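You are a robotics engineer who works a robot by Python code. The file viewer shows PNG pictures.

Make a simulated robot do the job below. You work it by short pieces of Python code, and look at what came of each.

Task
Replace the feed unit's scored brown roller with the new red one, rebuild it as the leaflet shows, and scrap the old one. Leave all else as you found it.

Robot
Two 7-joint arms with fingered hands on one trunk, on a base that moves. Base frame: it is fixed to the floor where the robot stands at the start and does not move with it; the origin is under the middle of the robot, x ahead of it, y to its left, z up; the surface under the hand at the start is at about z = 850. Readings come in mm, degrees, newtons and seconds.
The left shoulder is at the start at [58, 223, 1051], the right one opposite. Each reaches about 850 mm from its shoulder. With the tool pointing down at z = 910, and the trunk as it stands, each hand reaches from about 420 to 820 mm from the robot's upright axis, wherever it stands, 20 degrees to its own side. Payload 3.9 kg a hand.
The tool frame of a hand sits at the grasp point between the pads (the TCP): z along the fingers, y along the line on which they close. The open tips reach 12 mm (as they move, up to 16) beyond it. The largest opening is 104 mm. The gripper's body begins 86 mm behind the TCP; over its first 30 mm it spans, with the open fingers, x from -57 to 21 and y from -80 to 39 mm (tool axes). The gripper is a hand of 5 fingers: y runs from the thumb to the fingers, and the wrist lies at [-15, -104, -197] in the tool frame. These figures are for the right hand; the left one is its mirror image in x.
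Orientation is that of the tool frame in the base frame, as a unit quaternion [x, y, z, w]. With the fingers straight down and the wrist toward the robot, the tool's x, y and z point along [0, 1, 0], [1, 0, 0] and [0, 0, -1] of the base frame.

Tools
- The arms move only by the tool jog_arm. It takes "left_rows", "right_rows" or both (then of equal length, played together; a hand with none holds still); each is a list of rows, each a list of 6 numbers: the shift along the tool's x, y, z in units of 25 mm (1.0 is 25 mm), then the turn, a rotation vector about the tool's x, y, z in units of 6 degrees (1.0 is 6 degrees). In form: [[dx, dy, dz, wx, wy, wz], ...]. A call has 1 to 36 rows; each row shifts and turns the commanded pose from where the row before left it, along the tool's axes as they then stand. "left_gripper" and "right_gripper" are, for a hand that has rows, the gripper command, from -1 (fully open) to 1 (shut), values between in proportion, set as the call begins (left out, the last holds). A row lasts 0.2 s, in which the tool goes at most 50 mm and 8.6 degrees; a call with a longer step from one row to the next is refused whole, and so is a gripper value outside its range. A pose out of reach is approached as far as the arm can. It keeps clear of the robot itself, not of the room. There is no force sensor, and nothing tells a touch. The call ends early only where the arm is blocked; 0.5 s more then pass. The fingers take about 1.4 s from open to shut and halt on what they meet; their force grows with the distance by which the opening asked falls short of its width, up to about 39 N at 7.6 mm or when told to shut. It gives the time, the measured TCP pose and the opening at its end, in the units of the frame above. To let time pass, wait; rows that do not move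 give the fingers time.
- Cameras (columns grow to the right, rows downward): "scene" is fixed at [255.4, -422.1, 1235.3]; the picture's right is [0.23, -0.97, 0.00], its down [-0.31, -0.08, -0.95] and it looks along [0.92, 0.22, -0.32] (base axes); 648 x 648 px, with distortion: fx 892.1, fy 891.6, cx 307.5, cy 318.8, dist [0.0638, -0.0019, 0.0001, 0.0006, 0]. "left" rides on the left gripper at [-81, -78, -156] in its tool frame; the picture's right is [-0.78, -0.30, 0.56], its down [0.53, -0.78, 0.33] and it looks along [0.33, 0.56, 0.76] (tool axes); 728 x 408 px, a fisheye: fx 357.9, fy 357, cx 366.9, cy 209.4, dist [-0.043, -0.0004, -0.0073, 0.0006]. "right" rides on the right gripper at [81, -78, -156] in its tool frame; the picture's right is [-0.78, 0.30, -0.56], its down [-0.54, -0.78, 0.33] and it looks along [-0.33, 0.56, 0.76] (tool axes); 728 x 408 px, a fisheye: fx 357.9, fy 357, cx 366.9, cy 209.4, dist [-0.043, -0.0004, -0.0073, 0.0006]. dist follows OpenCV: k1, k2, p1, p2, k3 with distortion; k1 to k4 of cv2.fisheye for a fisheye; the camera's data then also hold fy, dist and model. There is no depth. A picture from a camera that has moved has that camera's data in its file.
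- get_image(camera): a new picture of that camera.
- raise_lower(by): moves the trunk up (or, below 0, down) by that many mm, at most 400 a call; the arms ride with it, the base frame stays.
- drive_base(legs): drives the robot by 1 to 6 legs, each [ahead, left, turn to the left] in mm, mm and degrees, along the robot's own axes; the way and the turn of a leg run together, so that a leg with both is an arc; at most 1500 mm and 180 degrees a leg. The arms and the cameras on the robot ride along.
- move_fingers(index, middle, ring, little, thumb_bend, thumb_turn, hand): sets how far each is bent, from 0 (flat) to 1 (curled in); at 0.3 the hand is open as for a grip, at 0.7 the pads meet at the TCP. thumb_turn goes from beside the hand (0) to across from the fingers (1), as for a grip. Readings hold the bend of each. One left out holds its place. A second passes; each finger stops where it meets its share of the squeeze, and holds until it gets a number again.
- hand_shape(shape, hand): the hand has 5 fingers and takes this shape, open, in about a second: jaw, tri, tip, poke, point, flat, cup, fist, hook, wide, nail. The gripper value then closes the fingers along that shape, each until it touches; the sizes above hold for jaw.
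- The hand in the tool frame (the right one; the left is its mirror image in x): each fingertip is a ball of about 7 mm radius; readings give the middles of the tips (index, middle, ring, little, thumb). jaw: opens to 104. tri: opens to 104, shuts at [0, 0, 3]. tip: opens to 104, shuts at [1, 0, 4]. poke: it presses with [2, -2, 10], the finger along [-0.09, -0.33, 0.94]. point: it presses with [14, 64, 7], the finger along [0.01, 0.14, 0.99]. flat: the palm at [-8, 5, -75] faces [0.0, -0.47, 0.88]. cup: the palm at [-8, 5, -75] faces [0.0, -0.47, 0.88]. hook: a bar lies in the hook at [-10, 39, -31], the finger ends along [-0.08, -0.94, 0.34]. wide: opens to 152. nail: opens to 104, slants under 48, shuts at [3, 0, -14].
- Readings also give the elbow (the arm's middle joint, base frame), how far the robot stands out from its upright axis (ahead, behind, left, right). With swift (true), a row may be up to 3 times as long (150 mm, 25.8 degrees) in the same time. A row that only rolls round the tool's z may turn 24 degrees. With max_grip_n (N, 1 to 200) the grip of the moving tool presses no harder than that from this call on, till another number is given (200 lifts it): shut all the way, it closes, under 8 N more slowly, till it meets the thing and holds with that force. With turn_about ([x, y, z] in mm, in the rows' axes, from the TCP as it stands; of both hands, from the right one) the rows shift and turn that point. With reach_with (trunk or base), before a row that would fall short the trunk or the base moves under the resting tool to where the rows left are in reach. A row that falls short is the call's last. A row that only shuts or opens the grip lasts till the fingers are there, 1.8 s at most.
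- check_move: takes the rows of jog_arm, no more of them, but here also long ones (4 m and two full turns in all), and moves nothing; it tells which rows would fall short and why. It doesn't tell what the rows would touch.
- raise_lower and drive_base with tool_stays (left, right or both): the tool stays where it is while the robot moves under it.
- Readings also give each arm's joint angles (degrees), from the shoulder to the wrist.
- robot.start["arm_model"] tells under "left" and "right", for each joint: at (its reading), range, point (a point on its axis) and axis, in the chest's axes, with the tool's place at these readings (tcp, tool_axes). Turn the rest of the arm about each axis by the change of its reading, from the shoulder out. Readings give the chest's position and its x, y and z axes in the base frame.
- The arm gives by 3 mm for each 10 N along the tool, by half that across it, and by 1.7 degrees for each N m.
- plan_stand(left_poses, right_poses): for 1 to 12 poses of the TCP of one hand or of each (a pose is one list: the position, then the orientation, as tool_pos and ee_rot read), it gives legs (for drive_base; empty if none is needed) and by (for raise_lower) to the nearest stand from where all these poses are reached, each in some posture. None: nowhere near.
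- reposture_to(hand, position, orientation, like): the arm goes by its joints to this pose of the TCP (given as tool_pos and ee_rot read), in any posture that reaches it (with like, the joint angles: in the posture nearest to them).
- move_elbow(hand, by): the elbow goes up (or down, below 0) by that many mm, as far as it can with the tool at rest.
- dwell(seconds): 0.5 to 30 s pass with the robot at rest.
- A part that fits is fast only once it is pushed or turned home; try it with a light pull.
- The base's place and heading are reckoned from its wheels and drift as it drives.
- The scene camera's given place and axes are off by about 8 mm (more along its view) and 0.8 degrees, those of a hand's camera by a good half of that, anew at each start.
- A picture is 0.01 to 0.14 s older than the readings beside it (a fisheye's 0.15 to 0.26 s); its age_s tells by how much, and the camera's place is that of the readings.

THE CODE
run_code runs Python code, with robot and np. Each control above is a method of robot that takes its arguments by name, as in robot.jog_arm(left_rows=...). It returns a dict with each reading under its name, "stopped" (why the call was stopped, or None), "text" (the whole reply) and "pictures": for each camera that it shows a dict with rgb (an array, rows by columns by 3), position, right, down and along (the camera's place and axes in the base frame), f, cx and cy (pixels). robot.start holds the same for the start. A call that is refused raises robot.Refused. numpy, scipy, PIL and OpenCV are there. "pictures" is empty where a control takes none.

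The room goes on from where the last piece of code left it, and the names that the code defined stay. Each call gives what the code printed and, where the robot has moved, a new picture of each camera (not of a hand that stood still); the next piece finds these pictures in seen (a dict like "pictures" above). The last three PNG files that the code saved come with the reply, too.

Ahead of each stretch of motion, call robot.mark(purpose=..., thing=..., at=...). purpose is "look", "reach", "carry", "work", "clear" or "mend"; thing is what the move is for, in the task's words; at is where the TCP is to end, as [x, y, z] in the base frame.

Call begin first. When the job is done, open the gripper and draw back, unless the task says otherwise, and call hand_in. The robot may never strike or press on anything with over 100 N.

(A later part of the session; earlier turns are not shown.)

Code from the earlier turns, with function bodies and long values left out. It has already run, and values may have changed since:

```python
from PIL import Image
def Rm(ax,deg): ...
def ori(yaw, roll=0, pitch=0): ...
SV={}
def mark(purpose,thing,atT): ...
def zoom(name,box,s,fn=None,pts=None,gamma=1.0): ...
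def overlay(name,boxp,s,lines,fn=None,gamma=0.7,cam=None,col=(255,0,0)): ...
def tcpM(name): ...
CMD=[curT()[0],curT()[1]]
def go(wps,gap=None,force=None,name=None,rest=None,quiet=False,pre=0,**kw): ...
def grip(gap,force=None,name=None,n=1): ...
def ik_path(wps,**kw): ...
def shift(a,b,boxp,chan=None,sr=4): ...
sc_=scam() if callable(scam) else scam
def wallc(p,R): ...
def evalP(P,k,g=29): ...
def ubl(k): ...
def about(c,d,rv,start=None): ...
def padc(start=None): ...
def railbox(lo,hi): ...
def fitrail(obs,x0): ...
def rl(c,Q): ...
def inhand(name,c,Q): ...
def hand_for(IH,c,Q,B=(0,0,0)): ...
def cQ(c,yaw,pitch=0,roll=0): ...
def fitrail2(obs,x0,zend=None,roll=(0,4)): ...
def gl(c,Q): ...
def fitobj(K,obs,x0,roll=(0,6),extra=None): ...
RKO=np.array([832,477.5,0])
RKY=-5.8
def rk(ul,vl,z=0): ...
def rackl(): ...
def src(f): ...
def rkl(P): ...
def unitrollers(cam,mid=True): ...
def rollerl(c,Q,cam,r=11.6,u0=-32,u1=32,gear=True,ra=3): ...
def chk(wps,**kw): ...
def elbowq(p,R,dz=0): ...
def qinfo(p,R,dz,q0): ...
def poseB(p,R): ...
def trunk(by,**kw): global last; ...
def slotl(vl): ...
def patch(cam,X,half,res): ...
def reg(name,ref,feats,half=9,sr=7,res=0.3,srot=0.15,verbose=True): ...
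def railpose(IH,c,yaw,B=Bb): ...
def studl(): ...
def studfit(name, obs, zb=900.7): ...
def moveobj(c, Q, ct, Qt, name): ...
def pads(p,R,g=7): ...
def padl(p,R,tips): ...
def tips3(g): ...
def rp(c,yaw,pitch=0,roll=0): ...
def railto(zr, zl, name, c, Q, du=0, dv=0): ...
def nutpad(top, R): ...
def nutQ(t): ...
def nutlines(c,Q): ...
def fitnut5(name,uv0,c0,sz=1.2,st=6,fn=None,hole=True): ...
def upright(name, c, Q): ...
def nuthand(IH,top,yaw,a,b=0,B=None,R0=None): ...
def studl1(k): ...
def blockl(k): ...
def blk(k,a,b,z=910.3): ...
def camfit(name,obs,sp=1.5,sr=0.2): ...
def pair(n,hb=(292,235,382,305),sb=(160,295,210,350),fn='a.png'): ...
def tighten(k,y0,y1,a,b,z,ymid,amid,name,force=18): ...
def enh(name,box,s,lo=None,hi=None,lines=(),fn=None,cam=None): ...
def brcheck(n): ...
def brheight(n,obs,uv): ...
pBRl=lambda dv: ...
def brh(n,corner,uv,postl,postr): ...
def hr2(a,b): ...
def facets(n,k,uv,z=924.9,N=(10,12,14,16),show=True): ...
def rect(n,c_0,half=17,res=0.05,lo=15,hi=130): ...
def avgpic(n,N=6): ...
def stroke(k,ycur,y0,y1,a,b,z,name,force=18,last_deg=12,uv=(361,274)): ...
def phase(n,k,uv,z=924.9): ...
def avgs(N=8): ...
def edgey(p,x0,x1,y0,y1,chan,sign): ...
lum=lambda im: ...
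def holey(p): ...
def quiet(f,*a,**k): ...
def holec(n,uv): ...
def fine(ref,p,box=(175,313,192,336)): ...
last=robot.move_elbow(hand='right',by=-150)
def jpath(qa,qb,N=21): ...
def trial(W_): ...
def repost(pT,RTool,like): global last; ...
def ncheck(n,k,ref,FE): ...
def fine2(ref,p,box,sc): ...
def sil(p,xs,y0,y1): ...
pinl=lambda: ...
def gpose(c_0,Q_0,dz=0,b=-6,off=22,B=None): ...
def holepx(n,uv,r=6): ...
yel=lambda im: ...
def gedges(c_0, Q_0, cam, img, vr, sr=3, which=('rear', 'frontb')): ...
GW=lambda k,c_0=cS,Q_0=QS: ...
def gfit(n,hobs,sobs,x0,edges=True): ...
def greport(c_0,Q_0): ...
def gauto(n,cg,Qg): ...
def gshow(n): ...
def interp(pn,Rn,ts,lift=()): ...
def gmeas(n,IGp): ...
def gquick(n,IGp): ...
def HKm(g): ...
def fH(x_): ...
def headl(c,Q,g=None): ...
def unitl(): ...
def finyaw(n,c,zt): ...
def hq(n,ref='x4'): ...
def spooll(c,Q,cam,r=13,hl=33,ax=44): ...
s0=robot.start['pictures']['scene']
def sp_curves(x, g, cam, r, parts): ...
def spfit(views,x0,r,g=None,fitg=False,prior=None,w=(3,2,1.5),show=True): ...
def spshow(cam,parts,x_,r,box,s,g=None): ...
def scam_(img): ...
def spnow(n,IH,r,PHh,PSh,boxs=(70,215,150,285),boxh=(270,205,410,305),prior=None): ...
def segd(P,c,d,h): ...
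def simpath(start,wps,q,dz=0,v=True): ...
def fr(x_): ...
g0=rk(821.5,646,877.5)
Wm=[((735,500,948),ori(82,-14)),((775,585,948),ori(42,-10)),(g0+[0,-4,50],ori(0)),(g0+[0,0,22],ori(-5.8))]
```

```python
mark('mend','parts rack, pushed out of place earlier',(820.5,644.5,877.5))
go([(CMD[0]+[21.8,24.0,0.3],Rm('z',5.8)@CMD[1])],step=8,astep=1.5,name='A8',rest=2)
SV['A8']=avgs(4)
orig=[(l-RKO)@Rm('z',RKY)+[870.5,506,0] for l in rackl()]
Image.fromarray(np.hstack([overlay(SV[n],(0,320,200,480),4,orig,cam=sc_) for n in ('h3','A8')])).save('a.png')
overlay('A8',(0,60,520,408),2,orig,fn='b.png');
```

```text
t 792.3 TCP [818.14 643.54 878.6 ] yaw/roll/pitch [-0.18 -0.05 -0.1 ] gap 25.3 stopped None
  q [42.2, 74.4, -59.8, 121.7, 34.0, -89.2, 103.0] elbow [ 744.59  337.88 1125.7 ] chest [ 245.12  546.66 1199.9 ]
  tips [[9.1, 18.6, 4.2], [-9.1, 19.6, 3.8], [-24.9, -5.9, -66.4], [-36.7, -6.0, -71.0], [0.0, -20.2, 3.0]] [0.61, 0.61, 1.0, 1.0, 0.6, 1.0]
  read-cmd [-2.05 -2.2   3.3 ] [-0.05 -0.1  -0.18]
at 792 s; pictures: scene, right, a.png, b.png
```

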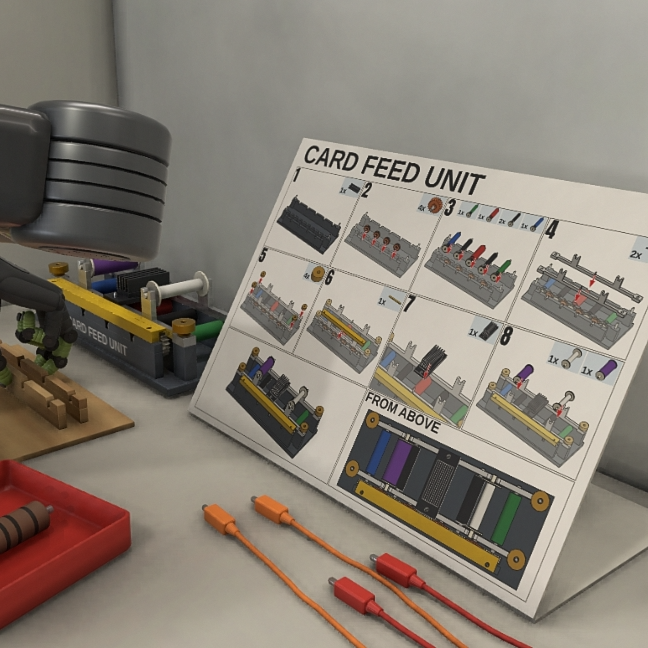

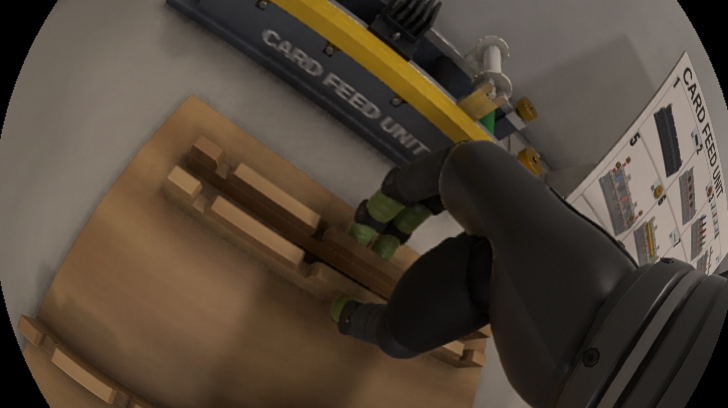

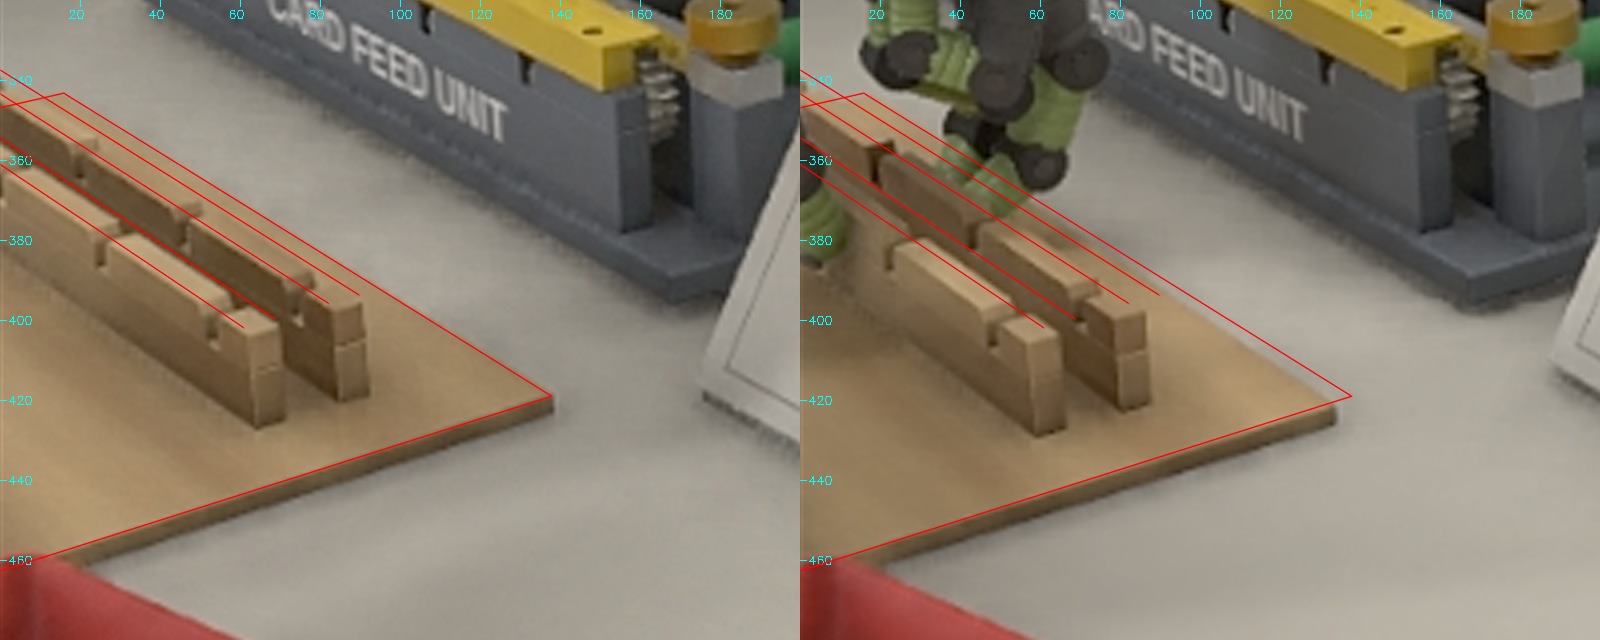

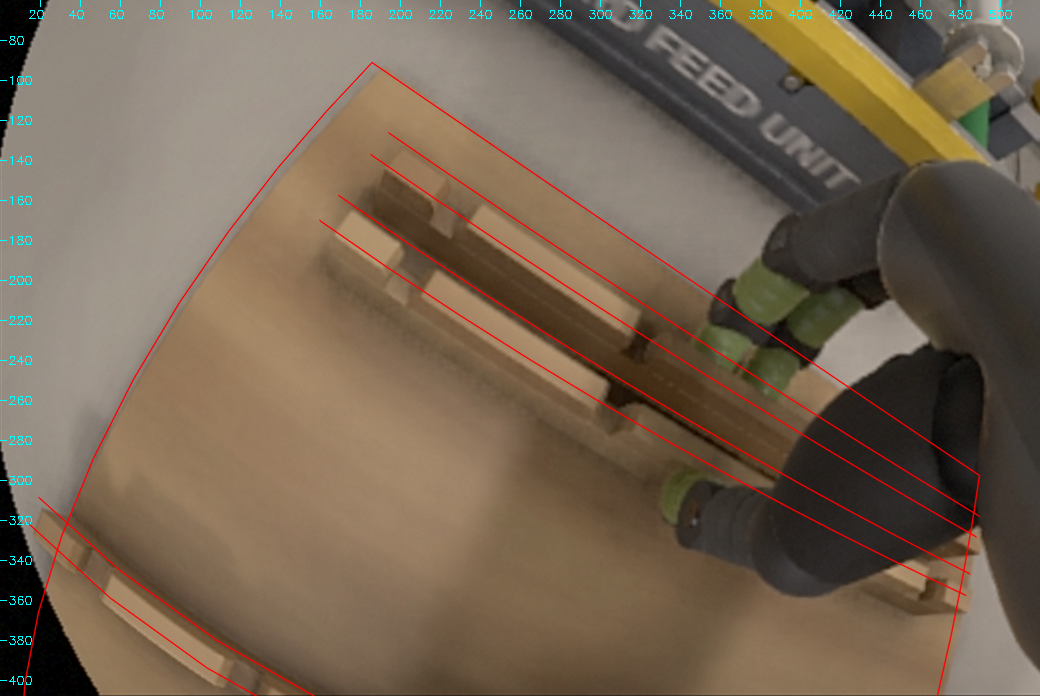

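```python
pe=np.array([770,720,1020.])
W=[(CMD[0]+[0,0,55],None),(pe,ori(10,-8,-8))]
ik_path(W)
mark('clear','parts rack',pe)
go(W,gap=70,pre=3,name='A9',rest=2,startstep=8)
avgpic('A9'); SV['A9']=avgs(8)
Image.fromarray(np.vstack([zoom(s,(30,235,230,400),6,gamma=0.7)[:750] for s in (s0,SV['A9'])])).save('b.png')
zoom('A9',(60,0,620,408),2.5,gamma=0.7,fn='a.png')
print('leaflet',shift(SV['r0'],SV['A9'],(305,150,400,200),None,sr=3))
for nm,bx in dict(nutFL=(47,259,70,277),nutFR=(170,315,198,338),head=(116,266,168,281),purple=(84,246,140,270),white=(146,279,200,300),guard=(138,322,158,345),cables=(200,490,300,540),redcab=(330,550,420,620),tray=(90,495,135,560)).items():
    print(nm,shift(s0 if nm!='tray' else SV['h3'],SV['A9'],bx,None,sr=3))
```

```text
7 rows; leaflet 144 wall 123 ikerr 0.0 end q [  88.   59.  -85.  124.   49. -113.   98.] elbow [ 777.  443. 1189.]
t 796.4 TCP [ 768.2   716.36 1019.7 ] yaw/roll/pitch [ 9.83 -7.85 -8.06] gap 70.6 stopped None
  q [83.7, 59.5, -79.8, 125.8, 47.4, -115.0, 96.5] elbow [ 775.42  441.57 1177.6 ] chest [ 243.49  548.81 1199.9 ]
  tips [[8.7, 42.1, 4.0], [-9.4, 41.7, 3.7], [-25.6, -7.1, -54.8], [-36.0, -8.2, -62.2], [-0.3, -43.2, 2.8]] [0.43, 0.43, 0.95, 0.96, 0.43, 0.99]
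  read-cmd [-1.8  -3.64 -0.3 ] [ 0.17 -0.09 -0.14]
leaflet (0.0, 0.0, 1.0)
nutFL (0.0, -0.04, 0.99)
nutFR (0.04, 0.02, 0.98)
head (-0.03, -0.05, 0.97)
purple (-0.48, -0.11, 0.96)
white (0.19, -0.27, 0.97)
guard (0.27, -0.13, 0.98)
cables (-0.01, 0.0, 0.99)
redcab (0.0, -0.04, 0.97)
tray (1.06, 1.16, 0.99)
at 796 s; pictures: scene, right, b.png, a.png
```

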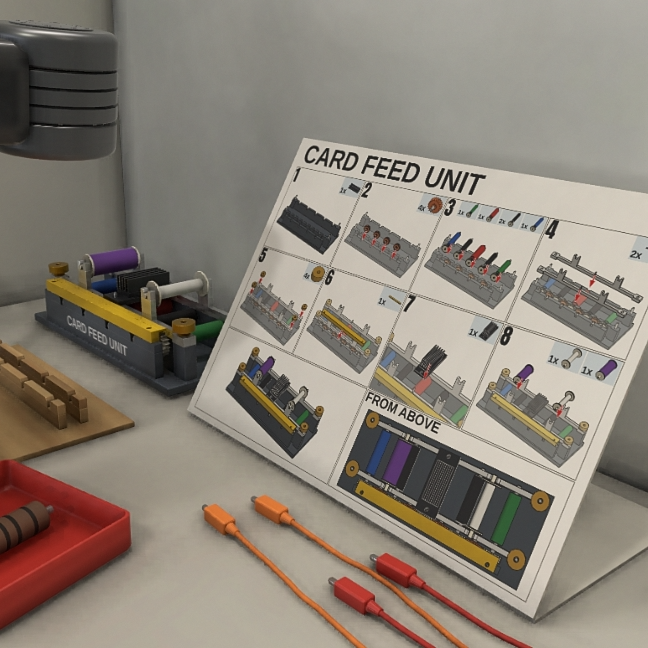

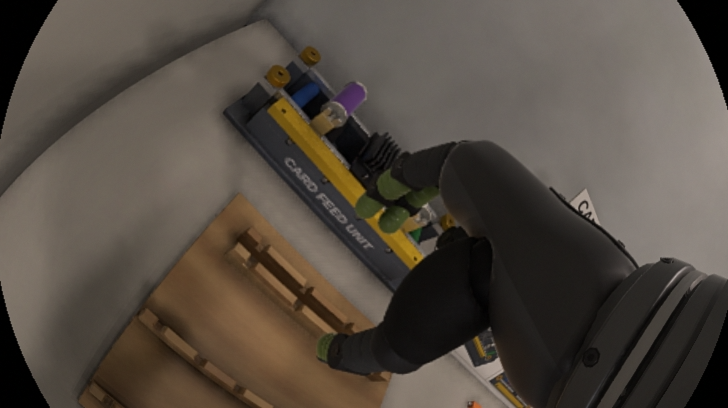

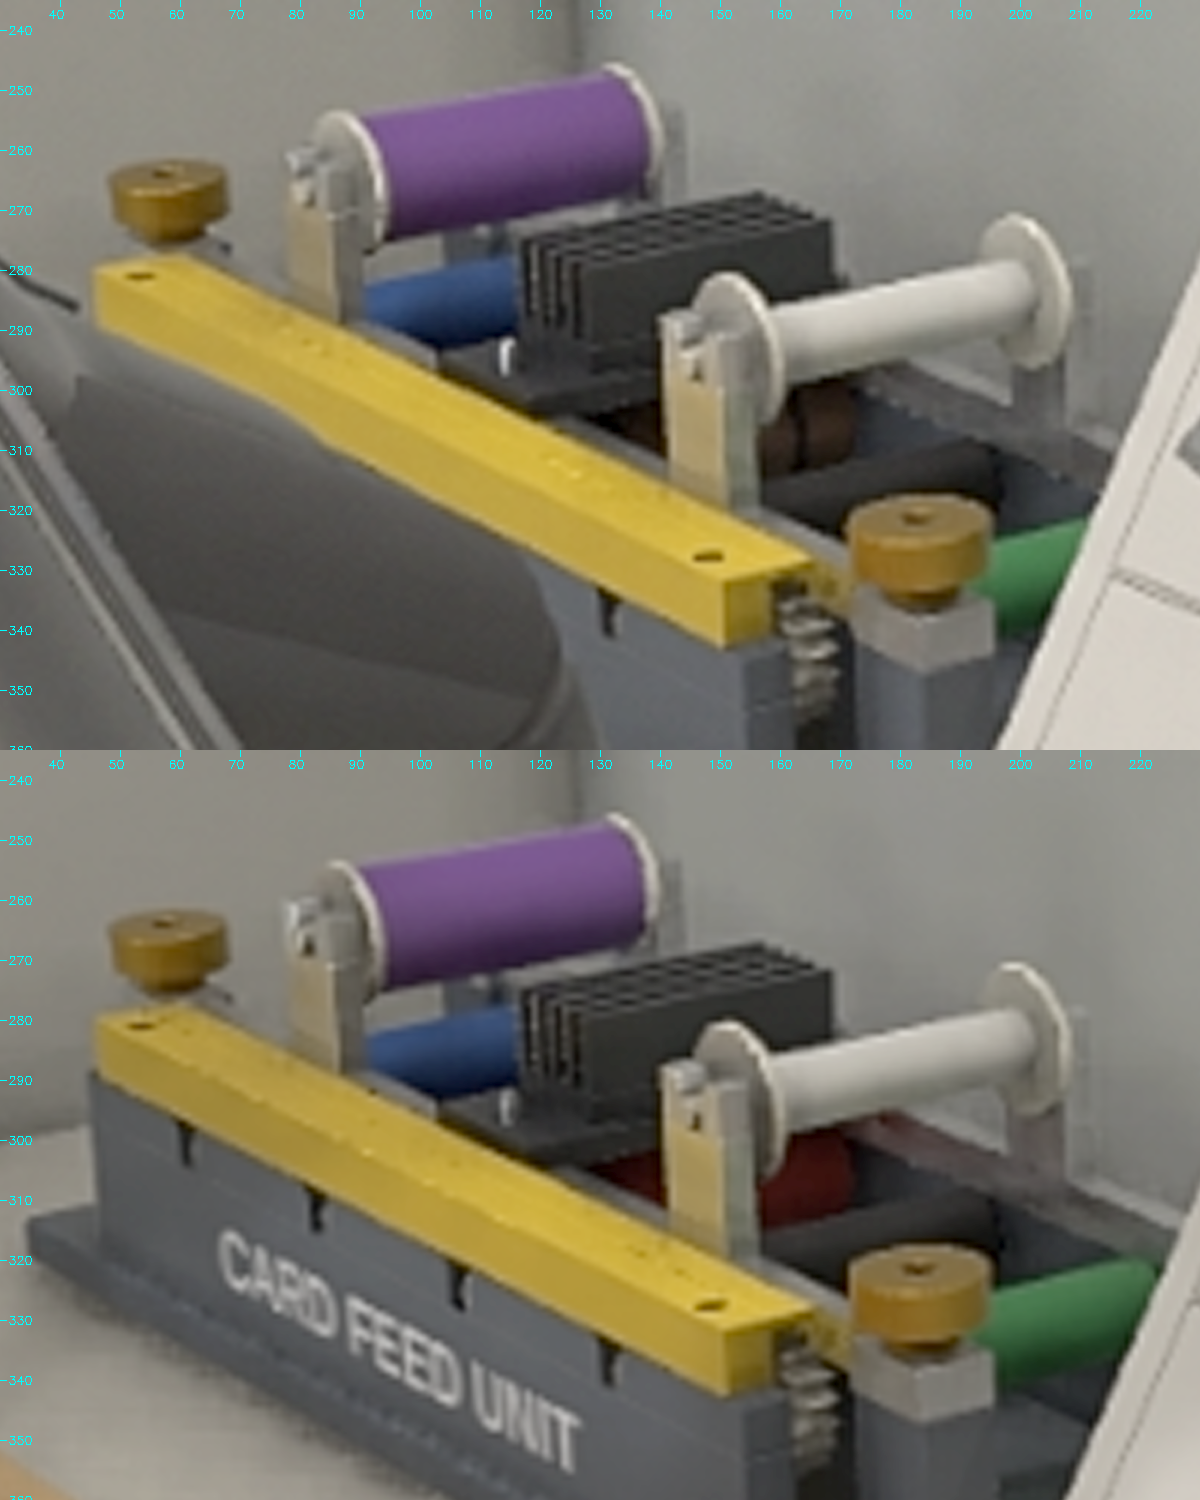

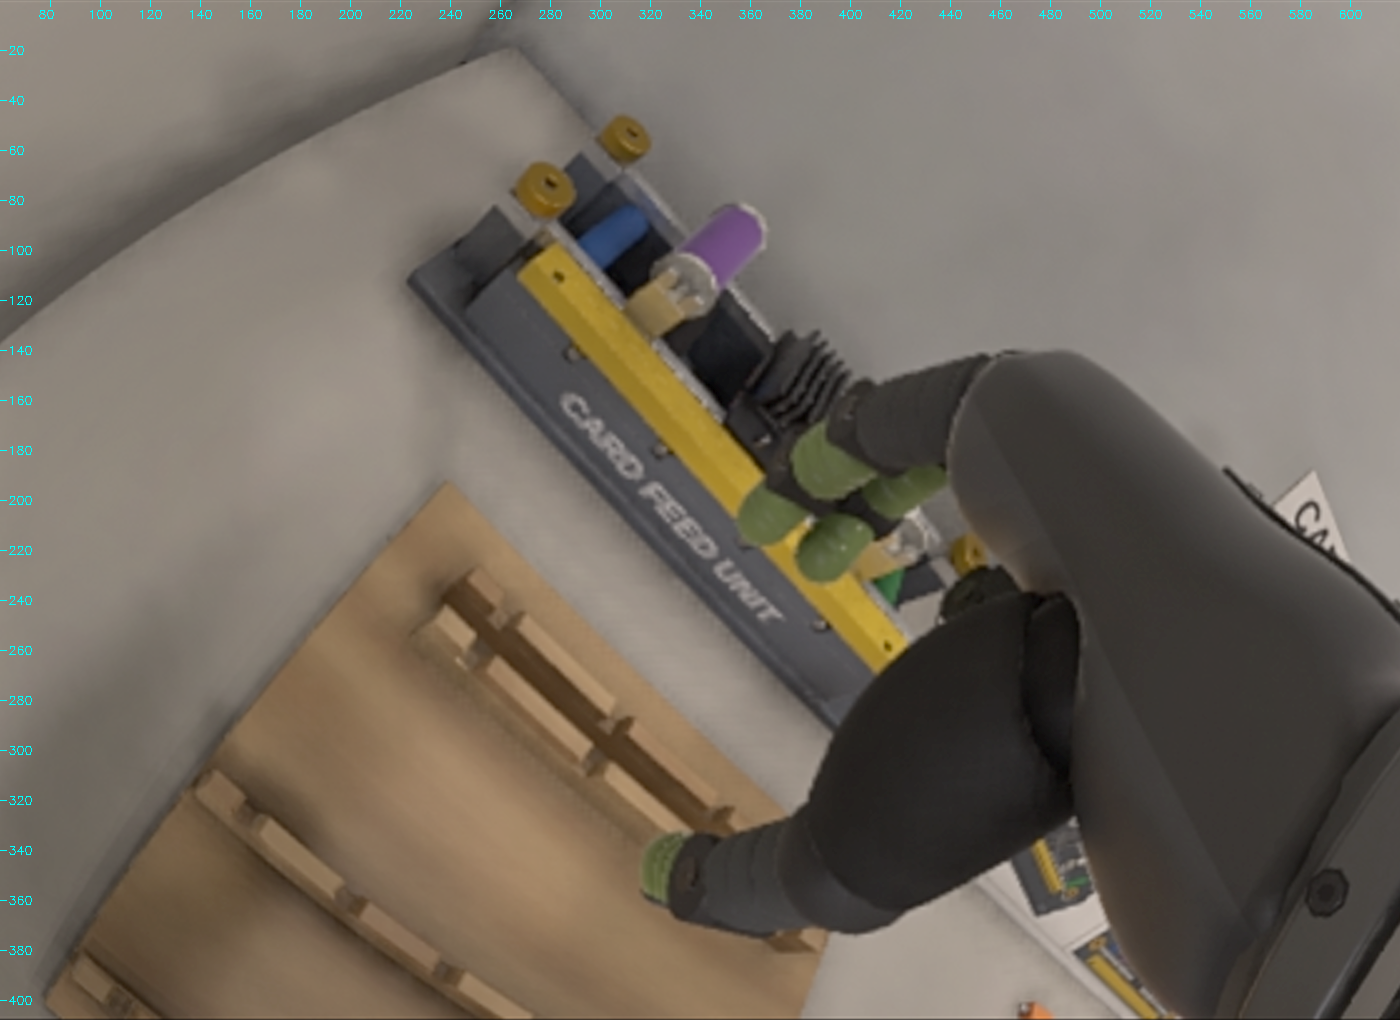

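```python
zoom(SV['A9'],(200,160,648,620),3,fn='a.png')
zoom('z8',(160,0,520,408),3,gamma=0.7,fn='b.png');
```

```text
at 796 s; pictures: a.png, b.png
```

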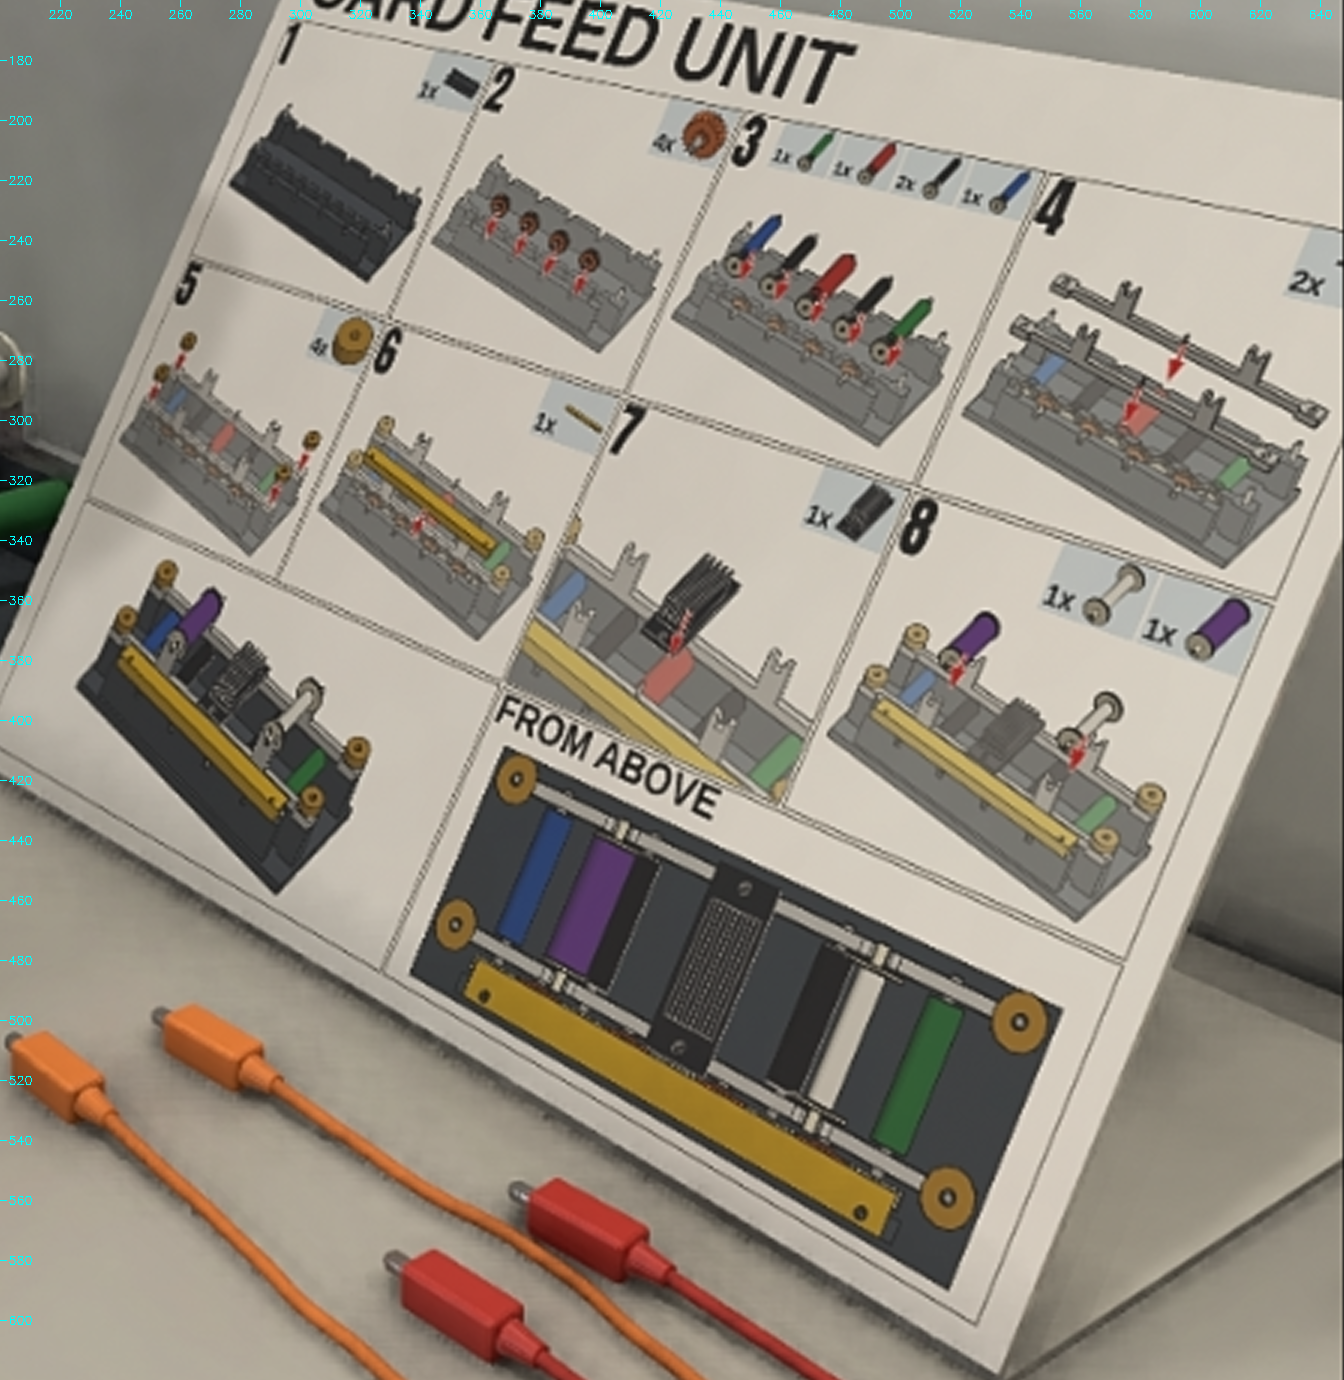

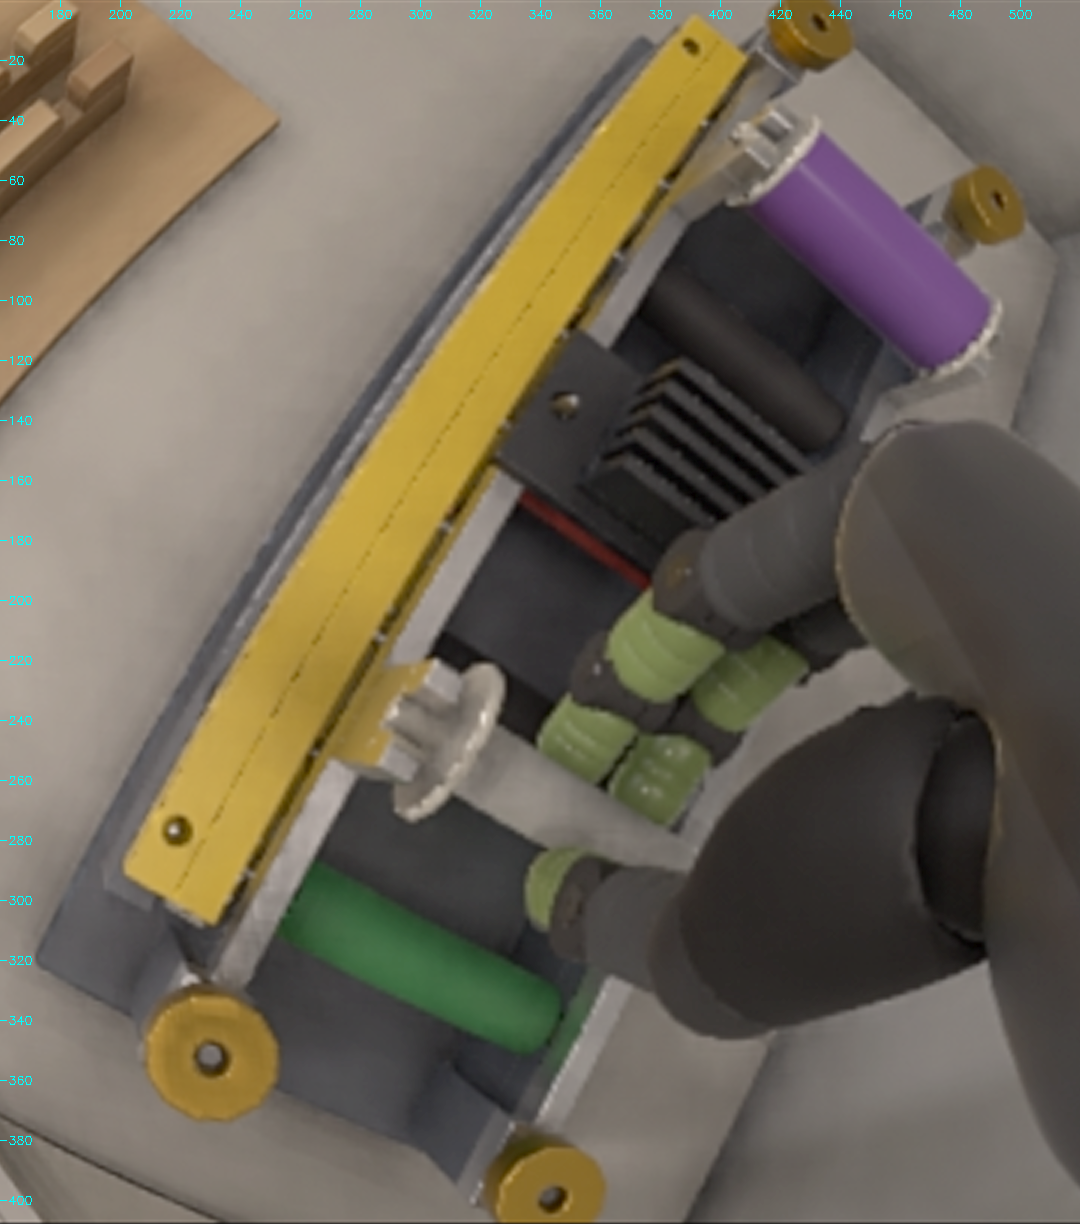

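Request:
hand_in()

```text
Handed in.
```

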